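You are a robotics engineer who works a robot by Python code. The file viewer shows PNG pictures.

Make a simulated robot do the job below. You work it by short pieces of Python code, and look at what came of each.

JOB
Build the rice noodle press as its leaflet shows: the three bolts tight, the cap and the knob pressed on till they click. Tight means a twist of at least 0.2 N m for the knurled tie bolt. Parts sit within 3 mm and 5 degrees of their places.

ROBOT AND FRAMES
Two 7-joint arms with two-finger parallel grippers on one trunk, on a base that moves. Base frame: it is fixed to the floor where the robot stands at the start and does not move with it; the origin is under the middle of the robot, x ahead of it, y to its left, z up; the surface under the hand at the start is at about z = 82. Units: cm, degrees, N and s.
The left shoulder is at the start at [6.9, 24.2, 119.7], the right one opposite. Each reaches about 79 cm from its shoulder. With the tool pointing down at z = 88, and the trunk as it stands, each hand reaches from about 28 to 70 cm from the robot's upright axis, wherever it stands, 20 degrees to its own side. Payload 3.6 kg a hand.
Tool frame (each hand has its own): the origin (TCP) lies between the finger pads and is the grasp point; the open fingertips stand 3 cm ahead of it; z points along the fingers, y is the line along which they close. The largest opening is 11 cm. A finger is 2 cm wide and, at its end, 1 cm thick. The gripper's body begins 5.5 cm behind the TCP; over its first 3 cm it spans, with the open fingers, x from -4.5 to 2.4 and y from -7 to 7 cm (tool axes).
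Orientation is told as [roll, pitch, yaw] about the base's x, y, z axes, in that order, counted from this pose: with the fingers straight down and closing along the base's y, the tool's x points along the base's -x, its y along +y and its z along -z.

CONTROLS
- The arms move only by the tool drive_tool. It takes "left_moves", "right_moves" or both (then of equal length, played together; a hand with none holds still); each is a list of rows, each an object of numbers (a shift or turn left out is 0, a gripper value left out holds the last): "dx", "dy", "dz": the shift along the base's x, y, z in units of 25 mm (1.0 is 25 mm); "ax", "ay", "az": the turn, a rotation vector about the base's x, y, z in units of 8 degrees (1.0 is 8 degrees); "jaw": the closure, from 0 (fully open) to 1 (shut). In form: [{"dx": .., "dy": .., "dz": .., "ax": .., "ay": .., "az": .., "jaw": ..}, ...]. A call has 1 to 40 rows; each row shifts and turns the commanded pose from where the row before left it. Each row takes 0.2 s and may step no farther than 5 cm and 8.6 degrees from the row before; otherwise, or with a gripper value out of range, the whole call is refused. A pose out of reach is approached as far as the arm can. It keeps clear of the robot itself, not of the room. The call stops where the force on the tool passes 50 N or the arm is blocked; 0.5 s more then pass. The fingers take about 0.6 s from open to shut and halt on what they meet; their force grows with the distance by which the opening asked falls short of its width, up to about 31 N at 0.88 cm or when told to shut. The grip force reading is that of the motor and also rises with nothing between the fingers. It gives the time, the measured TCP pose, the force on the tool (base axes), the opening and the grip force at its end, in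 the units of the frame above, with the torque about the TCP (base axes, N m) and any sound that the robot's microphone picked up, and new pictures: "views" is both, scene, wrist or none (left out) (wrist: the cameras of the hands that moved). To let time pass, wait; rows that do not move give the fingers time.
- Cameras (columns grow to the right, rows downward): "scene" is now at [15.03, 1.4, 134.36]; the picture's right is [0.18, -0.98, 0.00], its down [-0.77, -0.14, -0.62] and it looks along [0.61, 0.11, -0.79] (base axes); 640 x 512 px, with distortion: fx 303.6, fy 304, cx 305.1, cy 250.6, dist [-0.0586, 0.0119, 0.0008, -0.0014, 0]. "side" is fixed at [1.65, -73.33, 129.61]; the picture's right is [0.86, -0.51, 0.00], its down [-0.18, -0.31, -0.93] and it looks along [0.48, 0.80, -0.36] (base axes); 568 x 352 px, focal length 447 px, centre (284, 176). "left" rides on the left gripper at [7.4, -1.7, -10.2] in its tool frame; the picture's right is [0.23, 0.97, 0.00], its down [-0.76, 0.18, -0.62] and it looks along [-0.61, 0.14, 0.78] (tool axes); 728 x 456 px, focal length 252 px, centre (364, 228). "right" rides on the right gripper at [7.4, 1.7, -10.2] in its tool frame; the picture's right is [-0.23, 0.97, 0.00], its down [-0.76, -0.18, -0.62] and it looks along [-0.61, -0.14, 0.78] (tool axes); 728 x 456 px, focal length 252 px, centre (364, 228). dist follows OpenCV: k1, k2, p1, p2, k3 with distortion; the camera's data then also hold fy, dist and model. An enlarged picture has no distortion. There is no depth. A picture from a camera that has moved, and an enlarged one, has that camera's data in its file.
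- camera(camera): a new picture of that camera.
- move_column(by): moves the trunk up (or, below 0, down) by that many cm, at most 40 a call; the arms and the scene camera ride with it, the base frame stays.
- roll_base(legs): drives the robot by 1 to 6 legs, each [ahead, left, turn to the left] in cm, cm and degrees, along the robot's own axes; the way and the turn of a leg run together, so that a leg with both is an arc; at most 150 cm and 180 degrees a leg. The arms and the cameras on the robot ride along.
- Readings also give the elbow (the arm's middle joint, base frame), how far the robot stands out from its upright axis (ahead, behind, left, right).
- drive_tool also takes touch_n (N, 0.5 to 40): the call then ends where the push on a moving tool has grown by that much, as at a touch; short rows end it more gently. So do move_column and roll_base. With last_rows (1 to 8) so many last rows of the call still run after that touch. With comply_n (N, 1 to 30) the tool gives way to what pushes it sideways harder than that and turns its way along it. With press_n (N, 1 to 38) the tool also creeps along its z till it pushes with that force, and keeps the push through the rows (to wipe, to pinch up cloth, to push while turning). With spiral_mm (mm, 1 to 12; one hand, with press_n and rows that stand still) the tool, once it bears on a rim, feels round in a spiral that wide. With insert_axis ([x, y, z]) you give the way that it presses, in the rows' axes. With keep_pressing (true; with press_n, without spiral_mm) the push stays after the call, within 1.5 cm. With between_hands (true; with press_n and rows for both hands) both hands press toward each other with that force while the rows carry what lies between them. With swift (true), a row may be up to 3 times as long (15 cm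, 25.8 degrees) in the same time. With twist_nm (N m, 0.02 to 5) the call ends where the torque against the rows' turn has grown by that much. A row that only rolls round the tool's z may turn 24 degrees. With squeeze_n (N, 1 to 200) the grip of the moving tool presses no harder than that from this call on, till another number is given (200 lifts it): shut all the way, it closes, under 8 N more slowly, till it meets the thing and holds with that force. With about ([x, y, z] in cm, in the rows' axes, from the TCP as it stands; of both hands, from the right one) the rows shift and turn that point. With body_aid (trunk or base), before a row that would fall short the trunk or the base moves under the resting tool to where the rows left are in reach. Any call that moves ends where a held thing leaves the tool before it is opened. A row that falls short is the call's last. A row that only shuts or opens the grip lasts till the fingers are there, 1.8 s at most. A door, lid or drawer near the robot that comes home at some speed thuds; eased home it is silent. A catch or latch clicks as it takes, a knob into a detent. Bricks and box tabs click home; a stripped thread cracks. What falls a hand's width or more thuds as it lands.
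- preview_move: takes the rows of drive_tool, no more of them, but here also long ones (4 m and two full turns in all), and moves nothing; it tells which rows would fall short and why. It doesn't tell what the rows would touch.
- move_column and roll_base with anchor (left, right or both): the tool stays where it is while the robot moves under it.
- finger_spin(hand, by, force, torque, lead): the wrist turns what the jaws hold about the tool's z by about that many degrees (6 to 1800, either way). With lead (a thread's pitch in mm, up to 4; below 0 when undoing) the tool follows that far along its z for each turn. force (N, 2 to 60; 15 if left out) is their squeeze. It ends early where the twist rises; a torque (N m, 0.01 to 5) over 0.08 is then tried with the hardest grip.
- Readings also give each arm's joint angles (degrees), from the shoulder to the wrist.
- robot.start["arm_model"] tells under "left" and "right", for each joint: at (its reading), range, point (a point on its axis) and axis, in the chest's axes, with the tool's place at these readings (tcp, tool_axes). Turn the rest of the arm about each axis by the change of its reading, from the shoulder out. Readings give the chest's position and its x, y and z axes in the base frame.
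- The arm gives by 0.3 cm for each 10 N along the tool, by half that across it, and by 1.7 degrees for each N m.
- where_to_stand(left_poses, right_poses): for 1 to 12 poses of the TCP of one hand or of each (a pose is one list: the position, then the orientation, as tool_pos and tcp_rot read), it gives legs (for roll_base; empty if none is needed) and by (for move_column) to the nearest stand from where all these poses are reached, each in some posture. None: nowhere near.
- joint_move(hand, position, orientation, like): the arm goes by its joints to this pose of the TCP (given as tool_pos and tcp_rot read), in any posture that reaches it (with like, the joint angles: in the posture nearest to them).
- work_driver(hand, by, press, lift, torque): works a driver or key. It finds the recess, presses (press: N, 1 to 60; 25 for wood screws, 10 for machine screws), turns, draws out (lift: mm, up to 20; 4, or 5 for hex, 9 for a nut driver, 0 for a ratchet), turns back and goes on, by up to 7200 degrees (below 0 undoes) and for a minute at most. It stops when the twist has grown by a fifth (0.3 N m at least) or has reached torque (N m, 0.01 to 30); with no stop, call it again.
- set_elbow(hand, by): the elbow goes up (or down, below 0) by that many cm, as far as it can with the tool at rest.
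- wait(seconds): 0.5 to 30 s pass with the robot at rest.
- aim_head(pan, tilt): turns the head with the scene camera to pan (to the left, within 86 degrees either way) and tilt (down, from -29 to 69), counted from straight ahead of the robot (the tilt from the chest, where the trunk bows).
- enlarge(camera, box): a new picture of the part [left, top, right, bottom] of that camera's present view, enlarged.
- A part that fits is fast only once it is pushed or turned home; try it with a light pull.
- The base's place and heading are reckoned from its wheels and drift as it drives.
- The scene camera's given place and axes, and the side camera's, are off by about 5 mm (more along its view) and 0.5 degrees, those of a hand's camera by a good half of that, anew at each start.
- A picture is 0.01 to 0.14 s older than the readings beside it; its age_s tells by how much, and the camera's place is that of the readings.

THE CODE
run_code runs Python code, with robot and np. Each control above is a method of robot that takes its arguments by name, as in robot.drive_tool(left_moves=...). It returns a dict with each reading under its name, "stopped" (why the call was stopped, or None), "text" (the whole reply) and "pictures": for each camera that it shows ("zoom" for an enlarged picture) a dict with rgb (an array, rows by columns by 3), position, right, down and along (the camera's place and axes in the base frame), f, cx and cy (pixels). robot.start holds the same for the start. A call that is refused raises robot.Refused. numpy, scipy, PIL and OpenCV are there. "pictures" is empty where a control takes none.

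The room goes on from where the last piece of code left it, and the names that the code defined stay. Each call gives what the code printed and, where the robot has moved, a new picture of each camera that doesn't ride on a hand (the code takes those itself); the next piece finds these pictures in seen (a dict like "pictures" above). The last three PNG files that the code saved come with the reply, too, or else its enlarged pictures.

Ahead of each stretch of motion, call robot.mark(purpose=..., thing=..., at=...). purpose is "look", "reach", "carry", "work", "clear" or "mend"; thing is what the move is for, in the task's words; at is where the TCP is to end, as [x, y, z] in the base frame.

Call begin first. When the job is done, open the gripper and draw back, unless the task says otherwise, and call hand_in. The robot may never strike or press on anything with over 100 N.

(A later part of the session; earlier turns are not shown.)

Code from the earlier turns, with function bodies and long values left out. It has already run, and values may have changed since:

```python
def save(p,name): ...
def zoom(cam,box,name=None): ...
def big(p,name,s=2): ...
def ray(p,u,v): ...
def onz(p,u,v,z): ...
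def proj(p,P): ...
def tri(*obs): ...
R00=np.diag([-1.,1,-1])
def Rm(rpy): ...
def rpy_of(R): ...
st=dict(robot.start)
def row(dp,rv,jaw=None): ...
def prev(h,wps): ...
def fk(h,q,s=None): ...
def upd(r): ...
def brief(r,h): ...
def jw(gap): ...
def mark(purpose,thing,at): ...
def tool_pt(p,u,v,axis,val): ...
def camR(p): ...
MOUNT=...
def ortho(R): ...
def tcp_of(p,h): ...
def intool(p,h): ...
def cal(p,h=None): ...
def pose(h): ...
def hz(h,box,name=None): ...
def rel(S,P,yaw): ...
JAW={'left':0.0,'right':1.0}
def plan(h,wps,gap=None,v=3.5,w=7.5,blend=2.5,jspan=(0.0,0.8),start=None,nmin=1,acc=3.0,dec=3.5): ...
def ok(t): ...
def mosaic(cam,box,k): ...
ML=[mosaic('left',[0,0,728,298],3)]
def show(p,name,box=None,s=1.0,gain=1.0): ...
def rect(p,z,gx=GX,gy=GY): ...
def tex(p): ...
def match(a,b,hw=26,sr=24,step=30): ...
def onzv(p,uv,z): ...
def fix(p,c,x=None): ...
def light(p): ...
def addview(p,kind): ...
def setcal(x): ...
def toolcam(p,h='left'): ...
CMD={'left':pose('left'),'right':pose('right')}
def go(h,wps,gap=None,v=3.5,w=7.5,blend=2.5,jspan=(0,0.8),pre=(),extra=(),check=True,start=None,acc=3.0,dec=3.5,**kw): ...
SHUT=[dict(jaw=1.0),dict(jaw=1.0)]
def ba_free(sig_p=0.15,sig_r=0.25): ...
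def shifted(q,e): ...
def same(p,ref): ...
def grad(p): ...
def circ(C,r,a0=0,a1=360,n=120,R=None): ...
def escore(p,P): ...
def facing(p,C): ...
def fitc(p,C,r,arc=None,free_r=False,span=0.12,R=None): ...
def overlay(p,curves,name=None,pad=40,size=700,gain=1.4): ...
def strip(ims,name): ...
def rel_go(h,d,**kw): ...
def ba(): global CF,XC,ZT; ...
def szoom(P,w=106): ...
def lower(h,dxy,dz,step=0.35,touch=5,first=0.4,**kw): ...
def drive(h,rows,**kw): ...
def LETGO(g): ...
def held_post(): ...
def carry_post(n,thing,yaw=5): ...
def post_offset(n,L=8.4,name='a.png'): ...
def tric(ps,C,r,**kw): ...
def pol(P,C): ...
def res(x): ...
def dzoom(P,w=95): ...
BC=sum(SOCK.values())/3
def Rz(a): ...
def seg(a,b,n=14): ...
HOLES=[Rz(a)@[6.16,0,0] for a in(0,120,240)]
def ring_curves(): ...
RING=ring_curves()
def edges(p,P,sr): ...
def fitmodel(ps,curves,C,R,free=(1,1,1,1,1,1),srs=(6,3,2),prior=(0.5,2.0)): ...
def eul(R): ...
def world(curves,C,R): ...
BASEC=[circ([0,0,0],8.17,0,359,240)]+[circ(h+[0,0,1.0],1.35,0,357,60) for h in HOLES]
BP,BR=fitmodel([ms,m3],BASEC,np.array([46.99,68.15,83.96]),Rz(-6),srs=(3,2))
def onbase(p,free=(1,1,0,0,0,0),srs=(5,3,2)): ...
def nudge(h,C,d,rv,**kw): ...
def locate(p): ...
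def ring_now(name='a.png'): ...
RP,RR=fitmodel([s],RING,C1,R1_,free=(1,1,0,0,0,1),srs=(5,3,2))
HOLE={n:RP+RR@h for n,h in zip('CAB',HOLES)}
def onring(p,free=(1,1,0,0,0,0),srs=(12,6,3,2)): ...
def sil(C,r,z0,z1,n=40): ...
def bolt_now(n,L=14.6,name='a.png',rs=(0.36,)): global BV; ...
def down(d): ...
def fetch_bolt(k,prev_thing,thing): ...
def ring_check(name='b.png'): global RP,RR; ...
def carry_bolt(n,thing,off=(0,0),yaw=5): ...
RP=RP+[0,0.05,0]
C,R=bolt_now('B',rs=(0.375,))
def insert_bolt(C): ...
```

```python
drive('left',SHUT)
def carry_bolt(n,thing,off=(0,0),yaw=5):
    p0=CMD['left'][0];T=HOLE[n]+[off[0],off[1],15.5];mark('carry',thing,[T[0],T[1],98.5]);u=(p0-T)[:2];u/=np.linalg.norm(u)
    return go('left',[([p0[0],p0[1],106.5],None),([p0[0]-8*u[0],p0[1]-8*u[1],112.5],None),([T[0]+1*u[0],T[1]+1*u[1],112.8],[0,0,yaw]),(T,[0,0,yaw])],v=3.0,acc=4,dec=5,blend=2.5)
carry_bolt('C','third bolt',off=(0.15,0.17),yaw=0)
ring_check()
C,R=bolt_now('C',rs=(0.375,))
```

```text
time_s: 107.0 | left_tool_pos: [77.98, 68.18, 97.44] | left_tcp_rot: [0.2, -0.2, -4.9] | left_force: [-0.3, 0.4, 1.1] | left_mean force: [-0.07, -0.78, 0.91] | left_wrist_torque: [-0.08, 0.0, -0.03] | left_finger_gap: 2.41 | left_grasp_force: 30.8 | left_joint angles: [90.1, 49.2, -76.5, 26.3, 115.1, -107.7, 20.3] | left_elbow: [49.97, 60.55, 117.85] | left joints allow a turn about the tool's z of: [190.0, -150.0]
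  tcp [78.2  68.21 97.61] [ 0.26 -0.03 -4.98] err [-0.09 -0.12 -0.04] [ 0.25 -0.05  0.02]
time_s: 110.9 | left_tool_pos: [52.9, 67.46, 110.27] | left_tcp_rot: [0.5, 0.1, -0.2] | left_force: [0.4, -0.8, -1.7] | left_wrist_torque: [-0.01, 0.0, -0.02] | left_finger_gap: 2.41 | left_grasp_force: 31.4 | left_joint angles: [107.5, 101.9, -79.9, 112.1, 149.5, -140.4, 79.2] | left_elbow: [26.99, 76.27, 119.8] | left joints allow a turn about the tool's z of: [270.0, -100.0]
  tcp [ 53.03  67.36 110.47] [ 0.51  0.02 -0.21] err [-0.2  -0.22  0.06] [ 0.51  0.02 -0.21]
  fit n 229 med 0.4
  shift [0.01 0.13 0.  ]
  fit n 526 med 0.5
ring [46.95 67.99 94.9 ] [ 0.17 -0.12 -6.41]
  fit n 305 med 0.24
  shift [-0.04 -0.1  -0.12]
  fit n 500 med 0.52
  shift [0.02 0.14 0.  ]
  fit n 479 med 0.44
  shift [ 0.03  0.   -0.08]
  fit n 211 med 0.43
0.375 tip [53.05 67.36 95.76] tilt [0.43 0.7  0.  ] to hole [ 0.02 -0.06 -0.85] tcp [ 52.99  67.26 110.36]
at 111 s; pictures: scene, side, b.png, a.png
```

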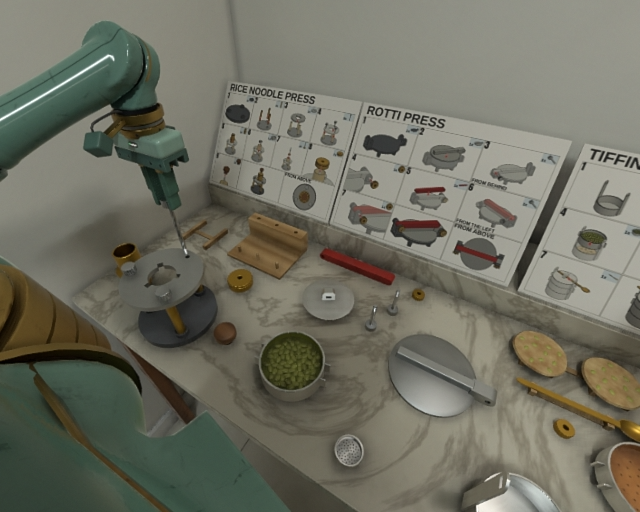

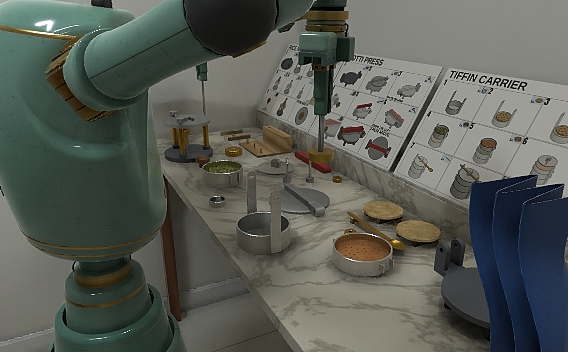

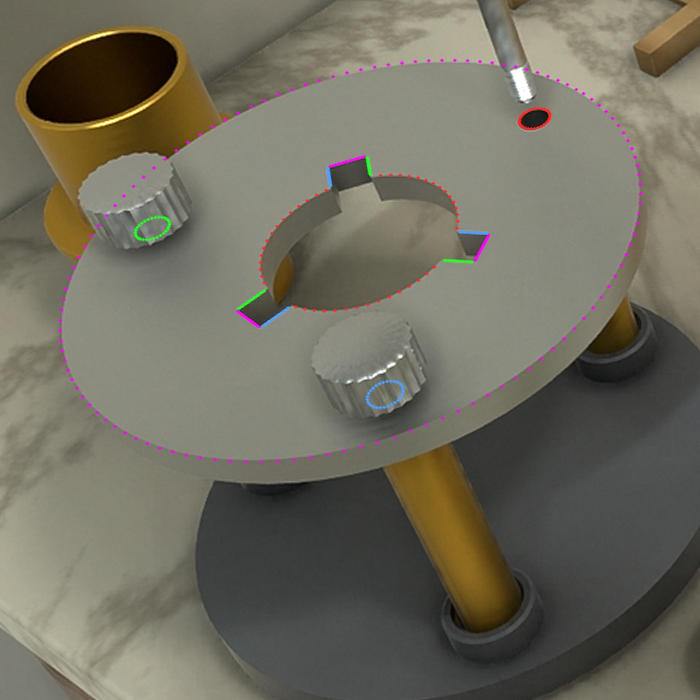

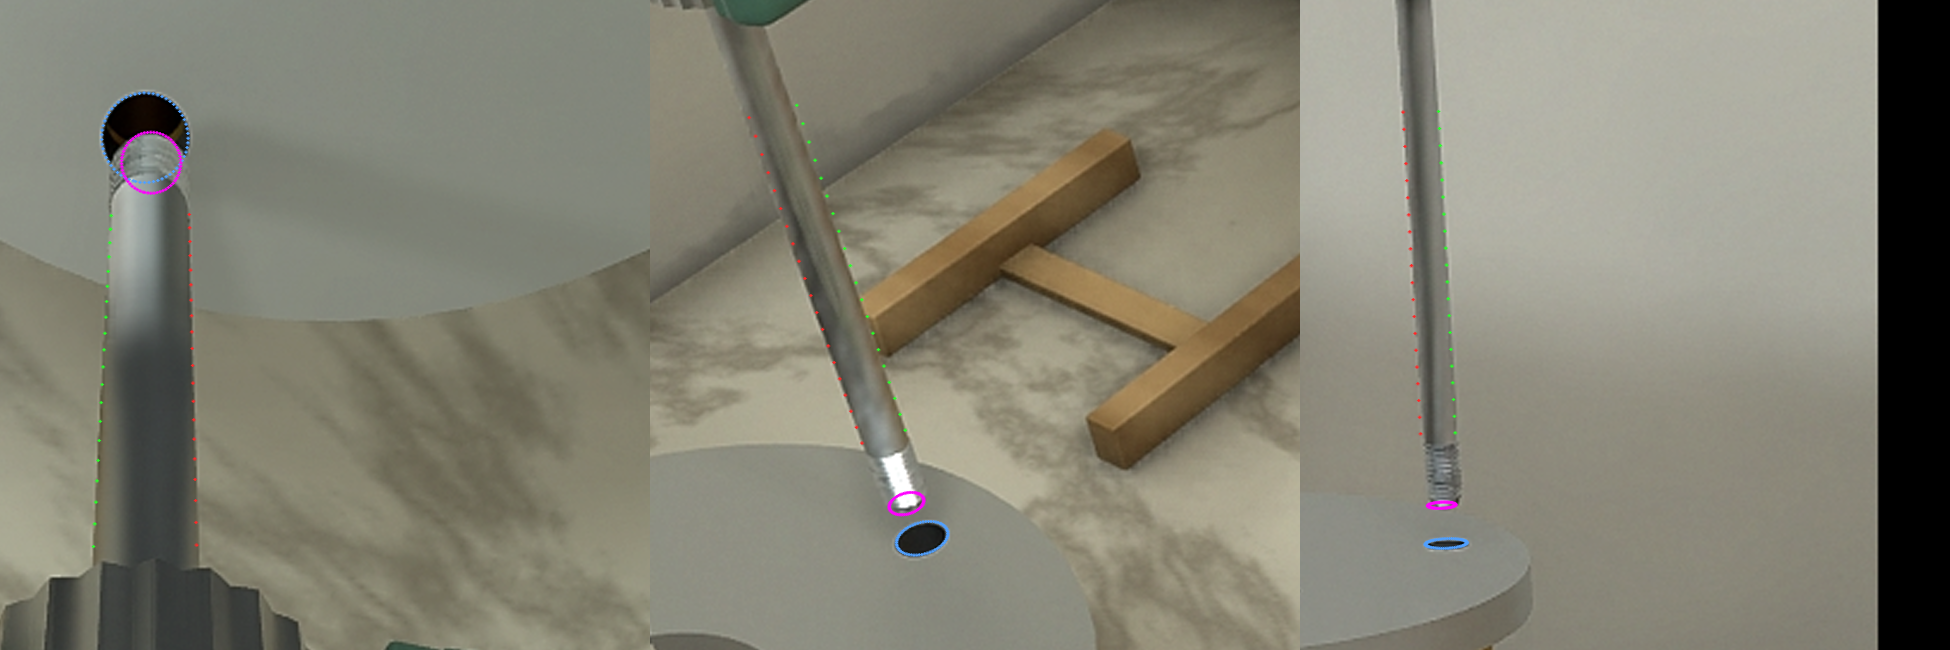

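```python
insert_bolt(C);big(dzoom([*BC[:2],93]),'c.png')
f=hz('left',[284,110,444,250]);big(f,'a.png')
ML.append(mosaic('left',[0,0,728,298],3));show(ML[-1],'b.png',s=2/3)
print(seen['scene']['position'],st['chest position'],st['trunk travel left (down, up)'],st['robot x, y, heading'])
```

```text
time_s: 117.3 | left_tool_pos: [52.92, 67.36, 98.24] | left_tcp_rot: [0.1, -0.1, -0.1] | left_force: [1.4, 1.9, -4.0] | left_wrist_torque: [0.03, -0.07, -0.01] | left_finger_gap: 2.41 | left_grasp_force: 31.2 | left_joint angles: [108.1, 105.5, -102.5, 114.7, 120.5, -107.6, 58.1] | left_elbow: [25.18, 76.3, 118.35] | left joints allow a turn about the tool's z of: [260.0, -110.0] | stopped in row 20 (left hand): the force on the tool changed by as much as was asked; the commanded pose now lies on the row's line, as far along as the tool got
  tcp [53.09 67.38 98.4 ] [ 0.13 -0.05 -0.18] err [-0.14 -0.2   0.  ] [ 0.13 -0.05 -0.18]
[ 25.01  25.65 135.95] [15.1, 22.22, 120.05] [-31.3, 45.0] [10.09, 23.46, -14.6]
at 117 s; pictures: scene, side, c.png, a.png, b.png
```

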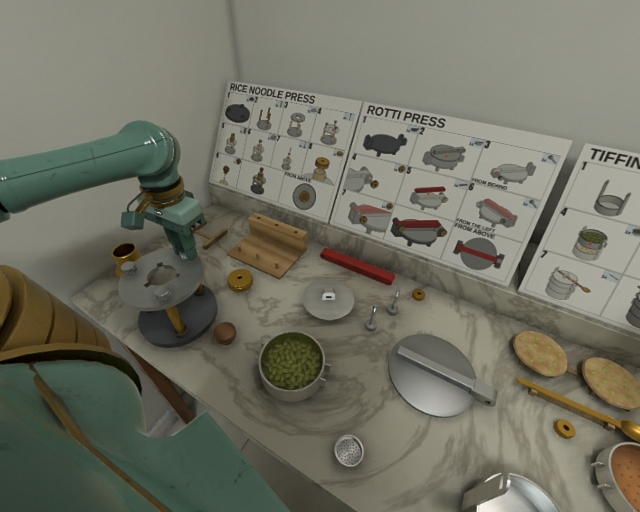

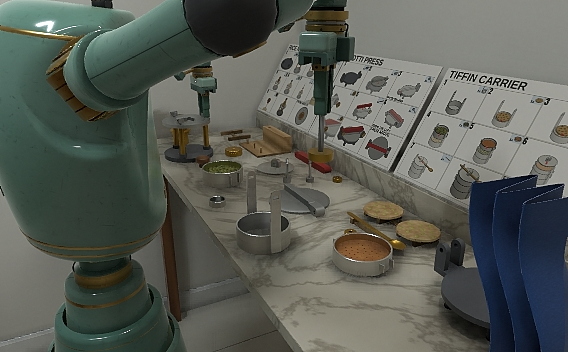

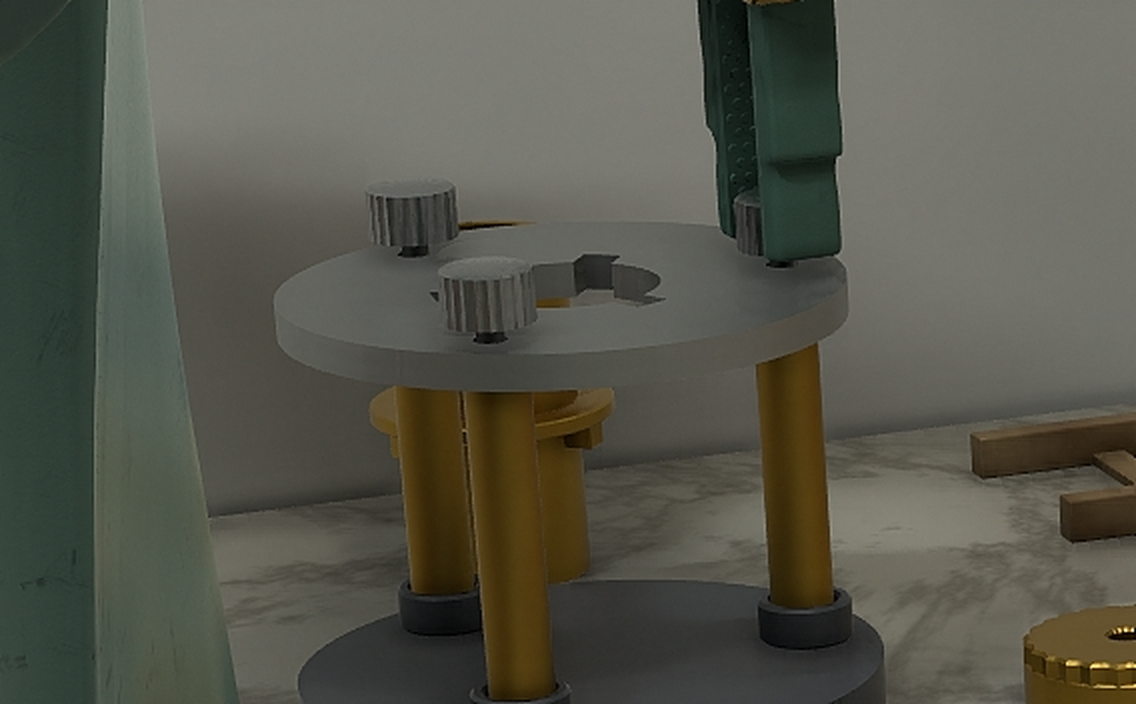

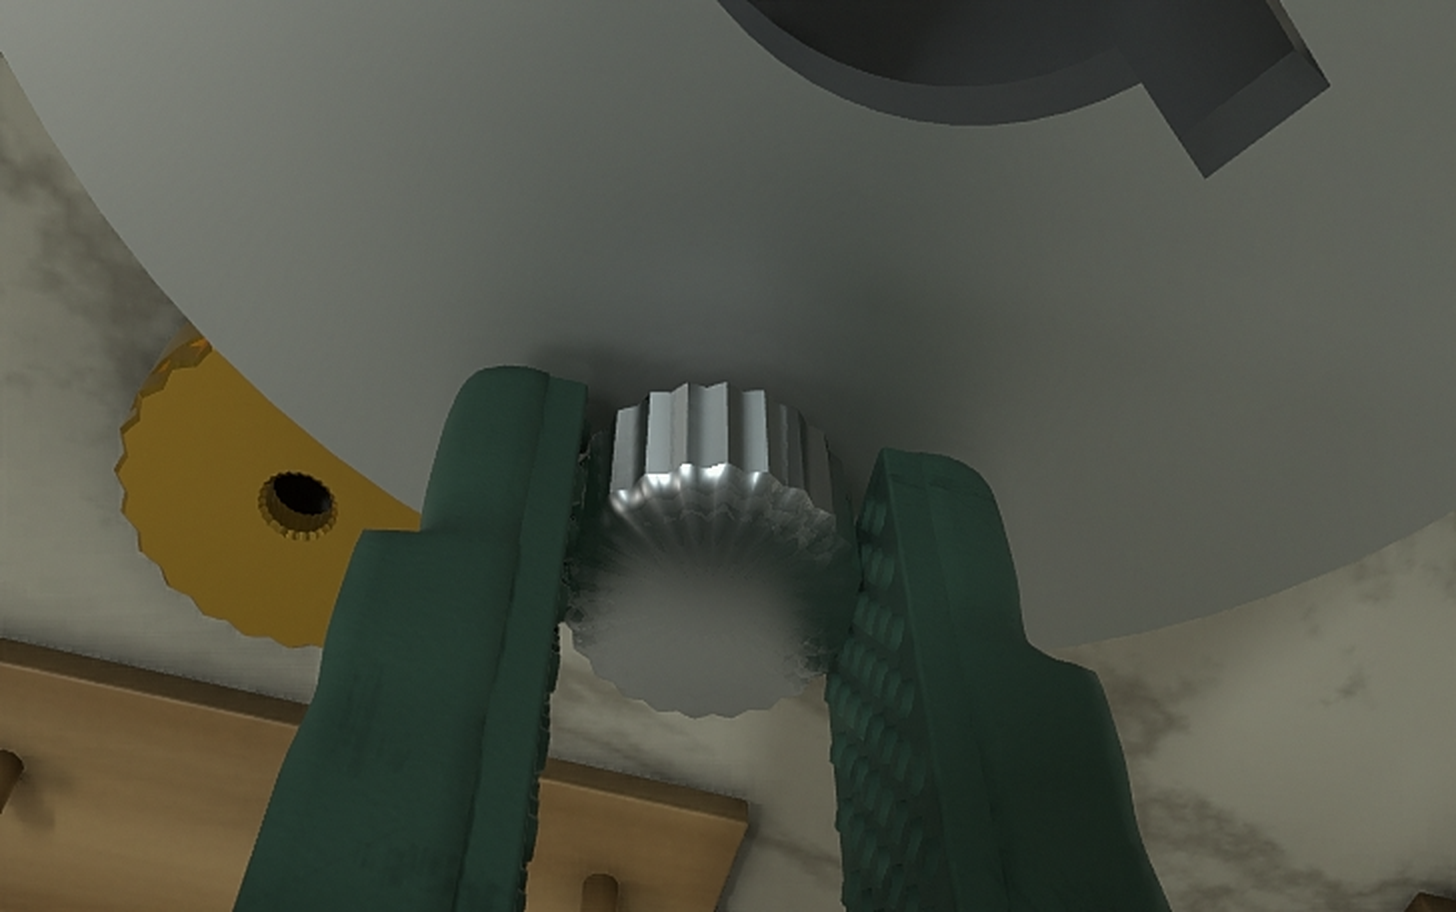

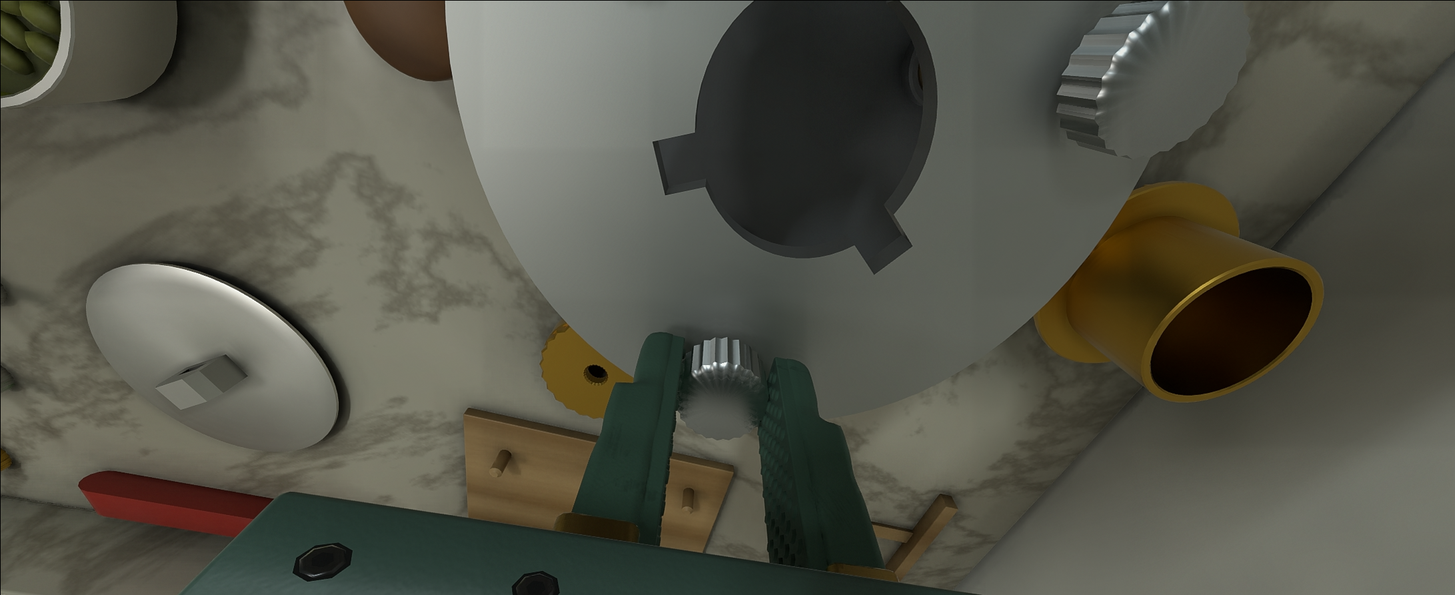

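```python
mark('work','third bolt',[53.1,67.4,98.05])
r=upd(robot.finger_spin(hand='left',by=1800,force=15,torque=0.3,lead=0.7));brief(r,'left')
print(pose('left')[0],rpy_of(pose('left')[1]))
big(dzoom([*BC[:2],93]),'c.png')
f=hz('left',[284,110,444,250]);big(f,'a.png')
```

```text
time_s: 180.1 | left_tool_pos: [53.11, 67.25, 98.05] | left_tcp_rot: [-0.1, 0.1, 164.2] | left_force: [0.7, 0.5, 0.1] | left_mean force: [0.69, -0.33, -0.01] | left_wrist_torque: [-0.02, 0.01, -0.03] | left_finger_gap: 3.83 | left_grasp_force: 0.1 | left_joint angles: [41.3, 110.0, -53.1, 114.6, 121.0, -79.4, -150.2] | left_elbow: [27.32, 75.3, 127.64] | fingers rolled: 1636.0 | strokes: 10
[52.69 67.1  98.16] [ -0.03   0.1  164.05]
at 180 s; pictures: scene, side, c.png, a.png
```

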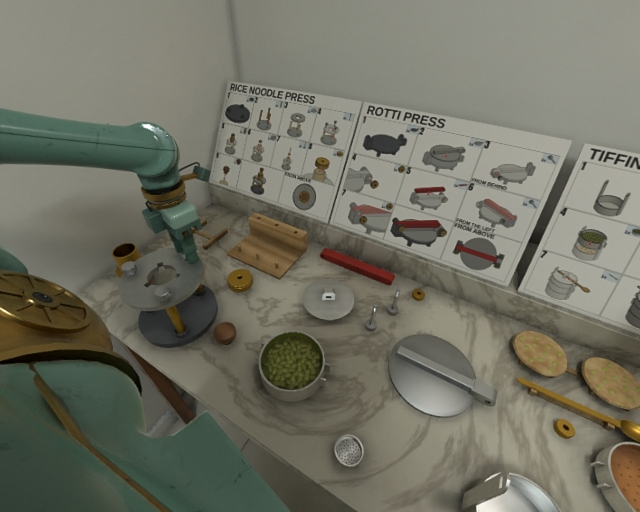

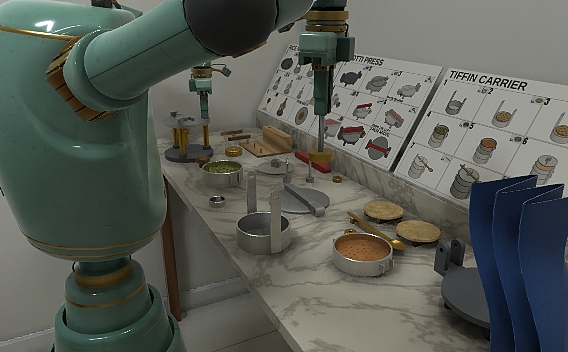

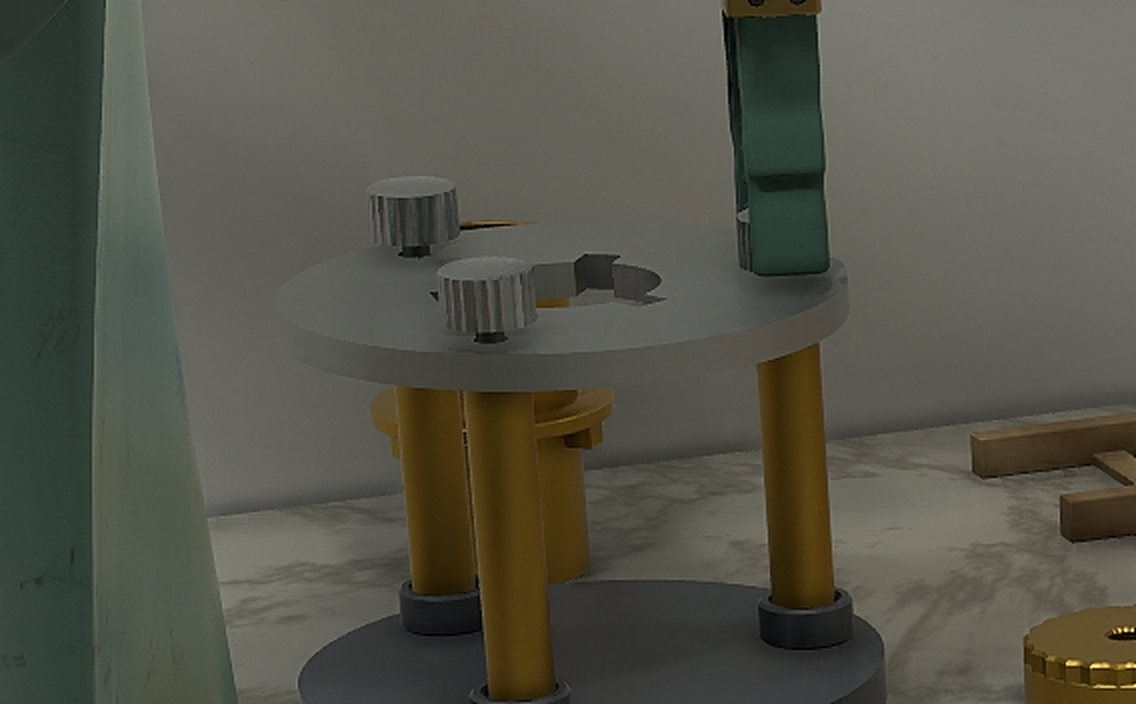

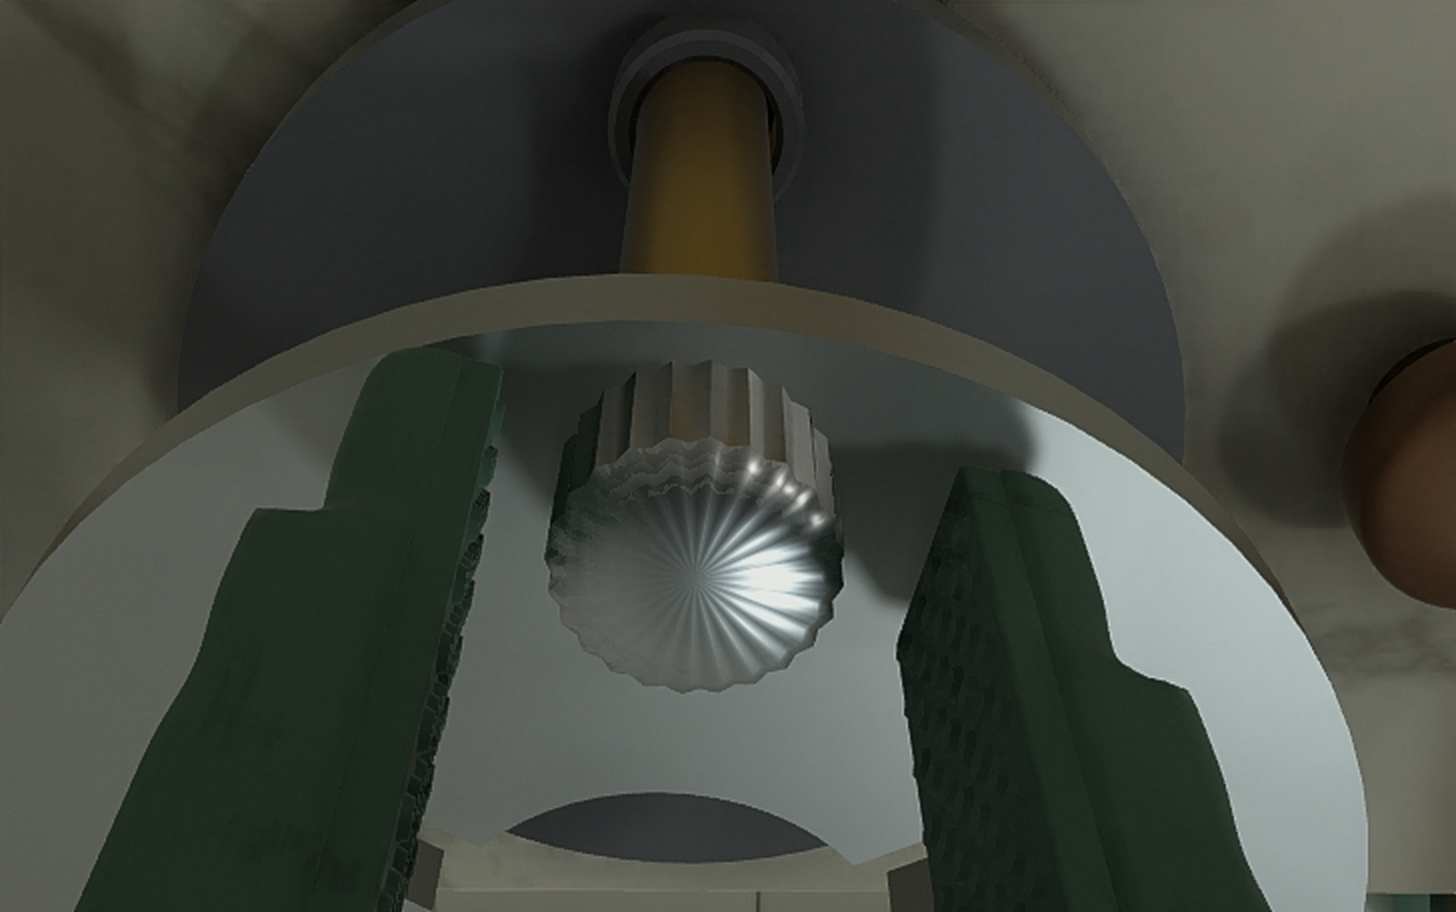

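```python
print(r['text'][-300:],r['stopped'])
old=MOUNT['left'][0].copy();GIVEN={'left':np.array([7.35,-1.74,-10.2]),'right':MOUNT['right'][0].copy()};WOFF={'left':R00@(GIVEN['left']-old),'right':np.zeros(3)};print(WOFF)
def tcp_of(p,h):
    M=MOUNT[h][1];R=ortho(camR(p))@M.T;return np.array(p['position'])-R@GIVEN[h]+WOFF[h],R
m=locate(mosaic('left',[0,0,728,298],3));show(m,'a.png',s=2/3)
RP,RR=fitmodel([m],RING,RP,RR,free=(1,1,1,0,0,0),srs=(12,6,3,2));print('ring',RP,eul(RR),'tcp',m['tp'])
print('base',fitmodel([m],BASEC,BP,BR,free=(1,1,0,0,0,1),srs=(8,5,3,2))[0])
m7=locate(cal(ML[7]));a,b=fitmodel([m7],RING,RP,RR,free=(1,1,1,0,0,1),srs=(12,6,3,2));print('ring before',a,eul(b),m7['tp'])
ff=same(f,m)
for z in (96.2,96.3,96.4,96.5): print(z,onz(ff,697/2,581/2,z))
print(RP+RR@HOLES[0])
big(dzoom(HOLE['C']+[-2,0,0],50),'b.png');big(szoom(HOLE['C'],55),'c.png')
```

```text
t (down, up): [-31.3, 45.0]
robot x, y, heading: [10.09, 23.46, -14.6]
stands out: [47.8, 31.2, 61.0, 55.6]
chest position: [15.06, 22.18, 120.08]
chest axes: [[0.9599, -0.2453, -0.136], [0.2476, 0.9689, 0.0], [0.1318, -0.0337, 0.9907]]
head pan, tilt: [42.0, 41.9]
fingers rolled: 1636.0
strokes: 10 None
{'left': array([0.2 , 0.06, 0.02]), 'right': array([0., 0., 0.])}
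  locate 378 [-0.1   0.05 -0.01  0.04 -0.01  0.02]
  fit n 279 med 0.25
ring [46.99 68.12 94.86] [ 0.17 -0.12 -6.41] tcp [53.01 67.22 98.15]
  fit n 206 med 0.24
base [46.97 68.1  83.91]
  locate 491 [ 0.03  0.05 -0.04  0.07 -0.09  0.05]
  fit n 292 med 0.23
ring before [46.96 68.12 94.86] [ 0.17 -0.12 -6.47] [53.13 67.43 98.36]
96.2 [52.99 67.34 96.2 ]
96.3 [53.05 67.34 96.3 ]
96.4 [53.11 67.33 96.4 ]
96.5 [53.17 67.33 96.5 ]
[53.11 67.43 94.88]
at 180 s; pictures: a.png, b.png, c.png
```

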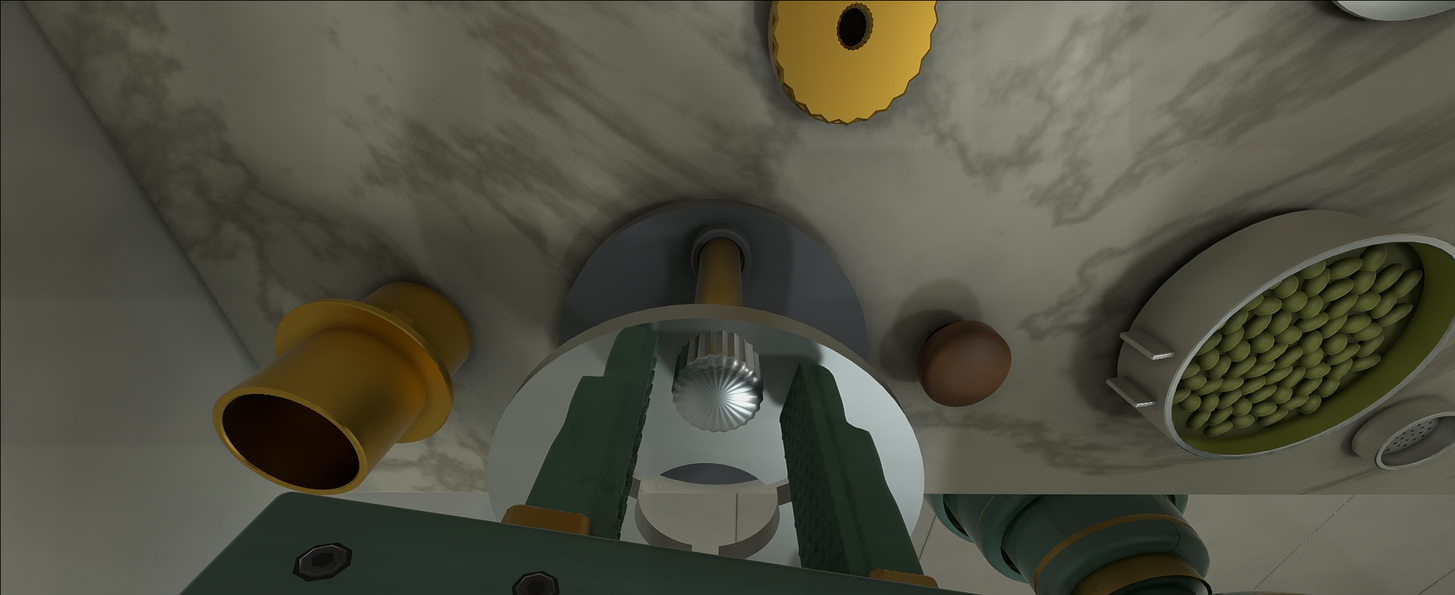

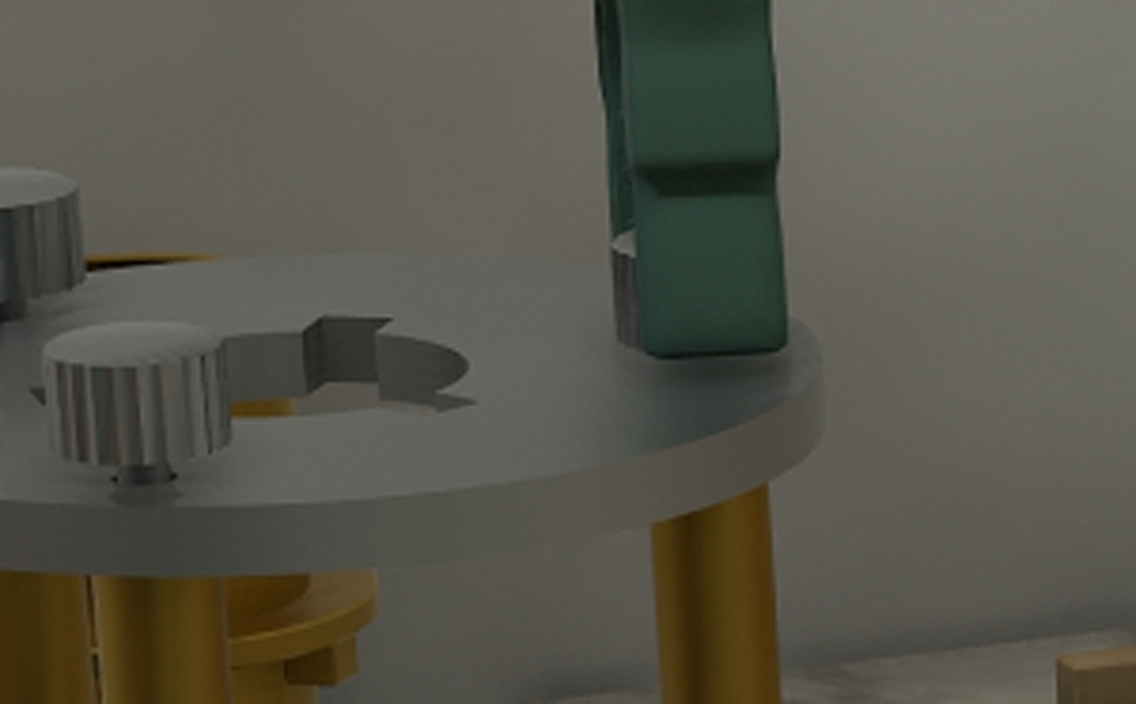

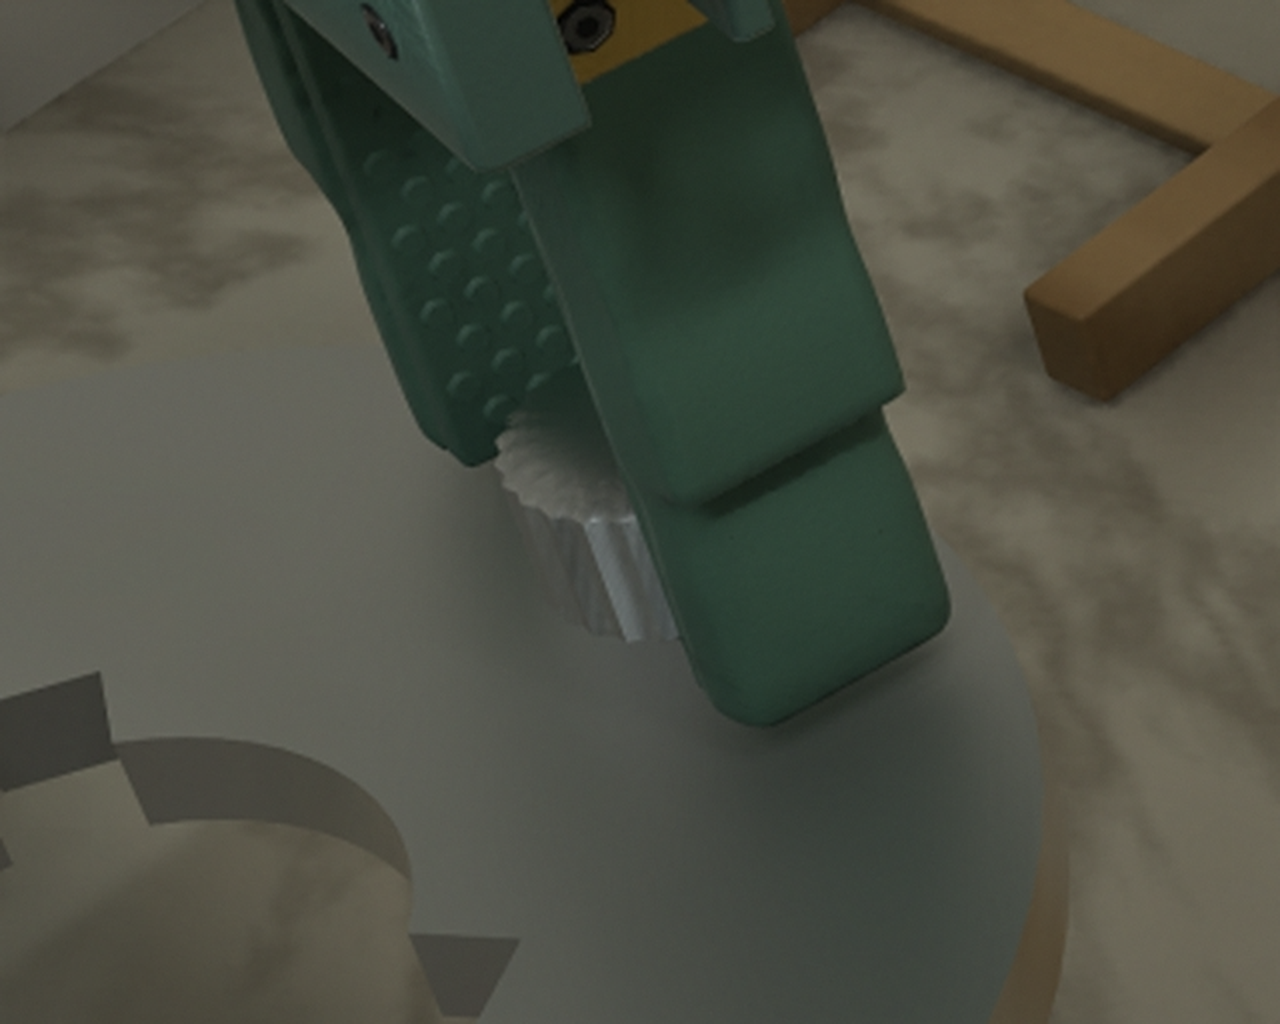

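```python
MB=m
r=upd(robot.finger_spin(hand='left',by=720,force=15,torque=0.3,lead=0.4));brief(r,'left');print(r['stopped'])
print(pose('left')[0],rpy_of(pose('left')[1]))
big(dzoom([*BC[:2],93]),'c.png')
f=hz('left',[284,110,444,250]);big(f,'a.png')
```

```text
time_s: 200.0 | left_tool_pos: [53.08, 67.28, 98.23] | left_tcp_rot: [0.7, -0.5, -17.5] | left_force: [0.0, 0.2, 0.4] | left_mean force: [0.11, 0.12, 0.24] | left_wrist_torque: [-0.02, -0.01, -0.01] | left_finger_gap: 3.78 | left_grasp_force: 0.0 | left_joint angles: [8.6, 125.6, -39.1, 114.9, 129.3, -52.6, 12.2] | left_elbow: [31.45, 70.38, 136.74] | fingers rolled: 181.0 | strokes: 4 | stopped: the twist at the wrist rose to the torque asked for
the twist at the wrist rose to the torque asked for
[53.18 67.35 98.38] [  0.62  -0.35 -17.53]
at 200 s; pictures: scene, side, c.png, a.png
```

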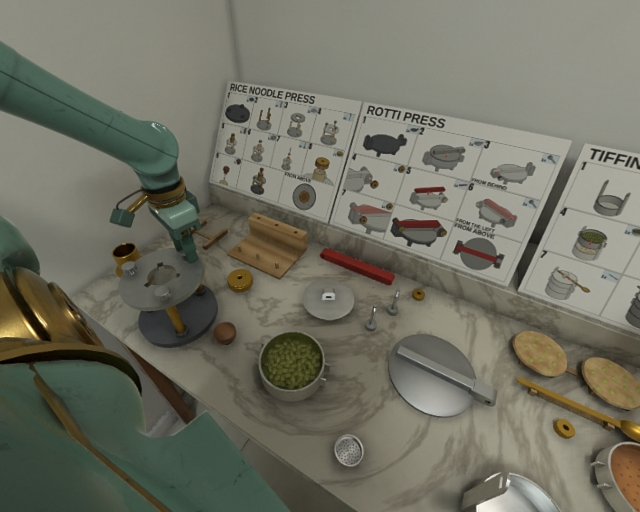

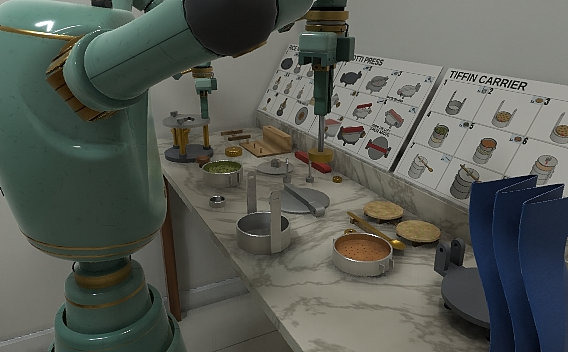

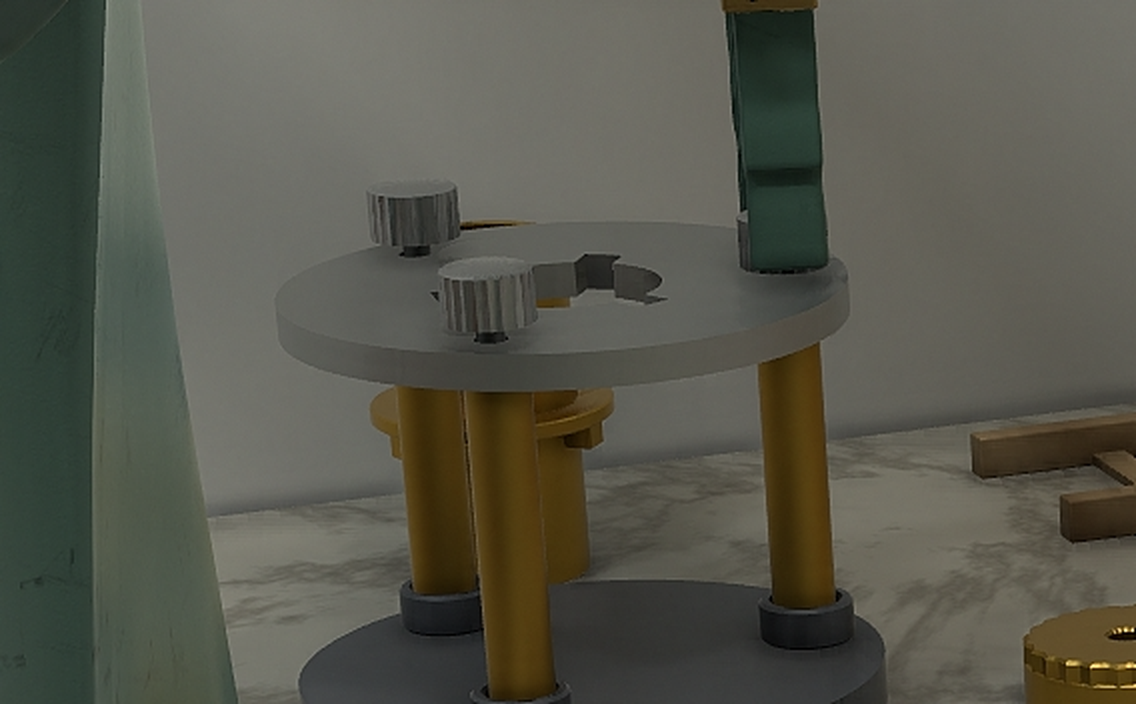

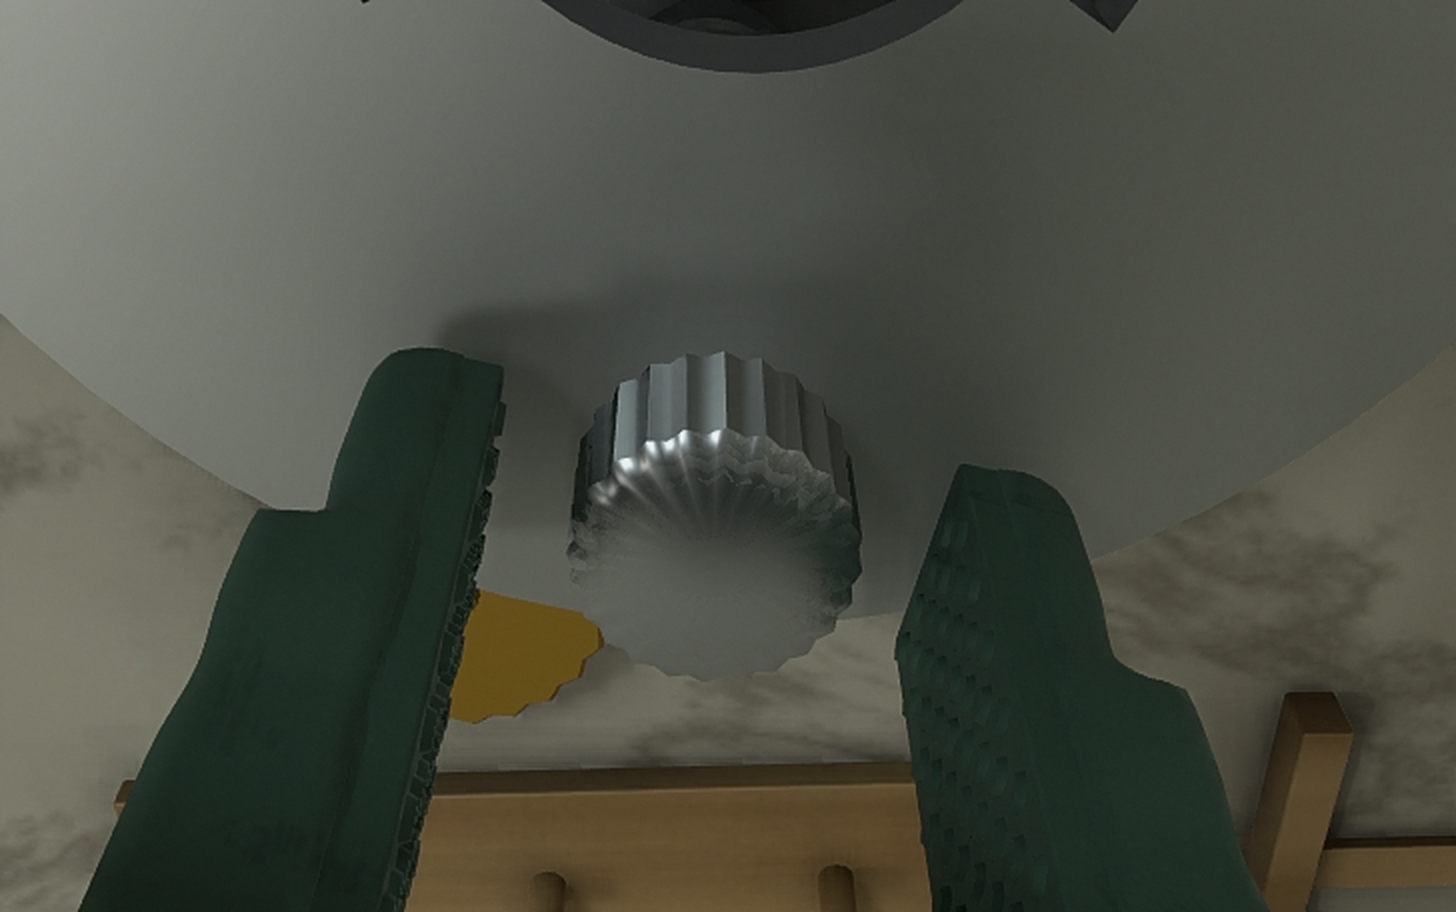

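```python
def resync(h='left'):
    a,A=pose(h);CMD[h]=(a,A);JAW[h]=jw(st[h+'_finger_gap'])
resync()
HOLE.update({n:RP+RR@h for n,h in zip('CAB',HOLES)})
def hop(n,thing,yaw):
    p0=CMD['left'][0];T=np.r_[HOLE[n][:2],98.5];mark('reach',thing,T)
    go('left',[([p0[0],p0[1],102.2],None),([T[0],T[1],102.2],[0,0,yaw]),(T,[0,0,yaw])],gap=4.2,blend=2.0,v=2.5,dec=4)
    m=onring(mosaic('left',[180,20,560,260],3),free=(1,1,1,0,0,0));print('tcp in map',m['tp'],'hole',HOLE[n]);overlay(m,[circ(HOLE[n]+[0,0,2.0],1.25),circ(m['tp']+m['tR']@[0,0,1.6],1.25)],'a.png',pad=150)
    return HOLE[n]-(m['tp']+m['tR']@[0,0,2.3])
d=hop('B','second bolt',0);print(d)
```

```text
time_s: 202.7 | left_tool_pos: [43.24, 63.02, 98.4] | left_tcp_rot: [0.2, -0.4, -0.3] | left_force: [0.7, 0.2, 0.2] | left_wrist_torque: [0.0, 0.02, -0.01] | left_finger_gap: 4.18 | left_grasp_force: 0.1 | left_joint angles: [27.2, 131.8, -56.6, 138.0, 112.6, -49.2, 43.0] | left_elbow: [24.31, 70.46, 138.07] | left joints allow a turn about the tool's z of: [230.0, -160.0]
  tcp [43.32 63.1  98.5 ] [ 0.16 -0.29 -0.29] err [-0.01 -0.06  0.  ] [ 0.16 -0.29 -0.29]
  fit n 269 med 0.24
  shift [ 0.08 -0.03 -0.07]
tcp in map [43.4  63.07 98.44] hole [43.33 63.16 94.84]
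[-0.07  0.08 -1.29]
at 203 s; pictures: scene, side, a.png
```

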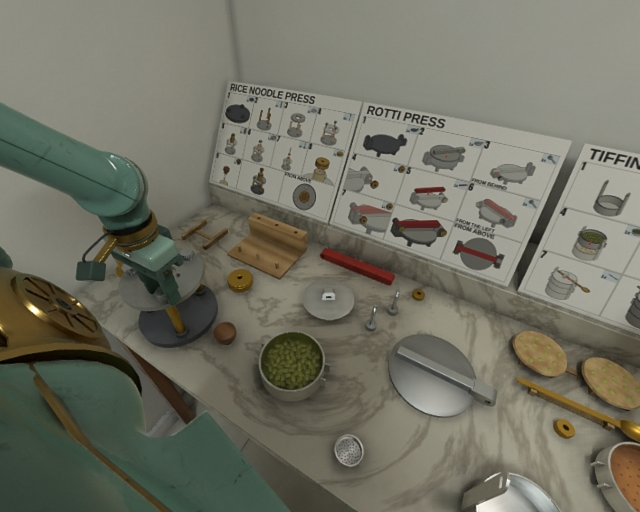

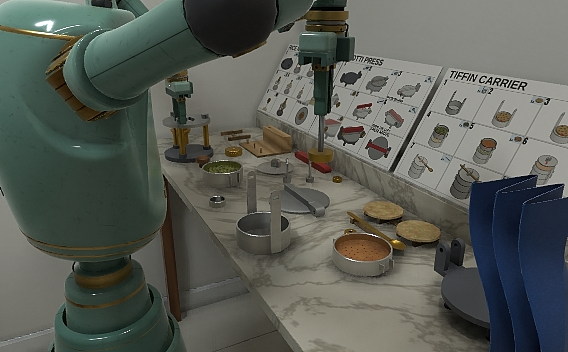

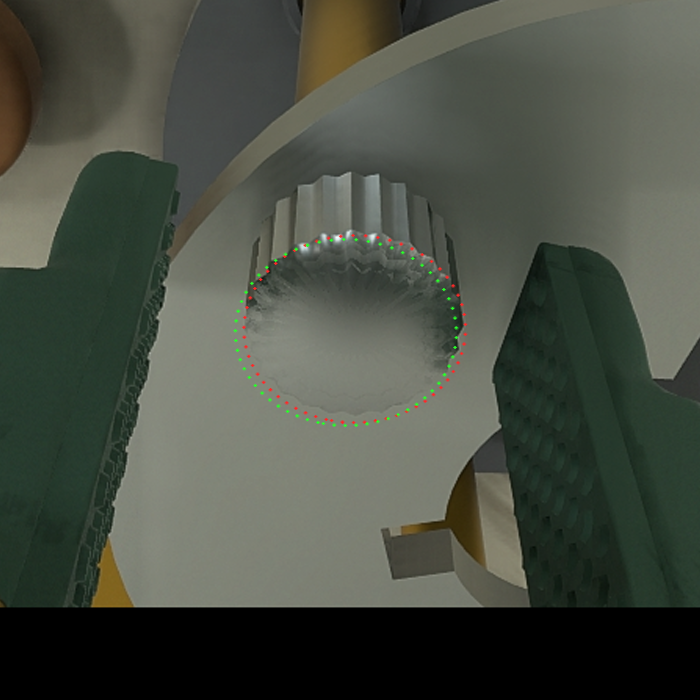

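```python
def spin(by,lead):
    r=upd(robot.finger_spin(hand='left',by=by,force=15,torque=0.3,lead=lead));brief(r,'left');resync();print('  tcp',CMD['left'][0],rpy_of(CMD['left'][1]));return r
mark('work','second bolt',[*HOLE['B'][:2],98.2])
r=spin(1800,0.6)
big(dzoom([*BC[:2],93]),'c.png')
f=hz('left',[284,110,444,250]);big(f,'a.png',1)
```

```text
time_s: 261.3 | left_tool_pos: [43.17, 63.22, 98.16] | left_tcp_rot: [0.0, 0.1, -177.9] | left_force: [0.7, -0.2, 0.2] | left_mean force: [-0.06, 0.15, 0.19] | left_wrist_torque: [-0.05, -0.01, 0.01] | left_finger_gap: 3.78 | left_grasp_force: 0.2 | left_joint angles: [37.0, 127.7, -61.0, 137.6, 112.0, -58.4, -130.9] | left_elbow: [22.37, 72.81, 135.23] | fingers rolled: 1437.0 | strokes: 10 | stopped: the twist at the wrist rose to the torque asked for
  tcp [43.29 63.22 98.28] [  -0.02    0.13 -177.88]
at 261 s; pictures: scene, side, c.png, a.png
```

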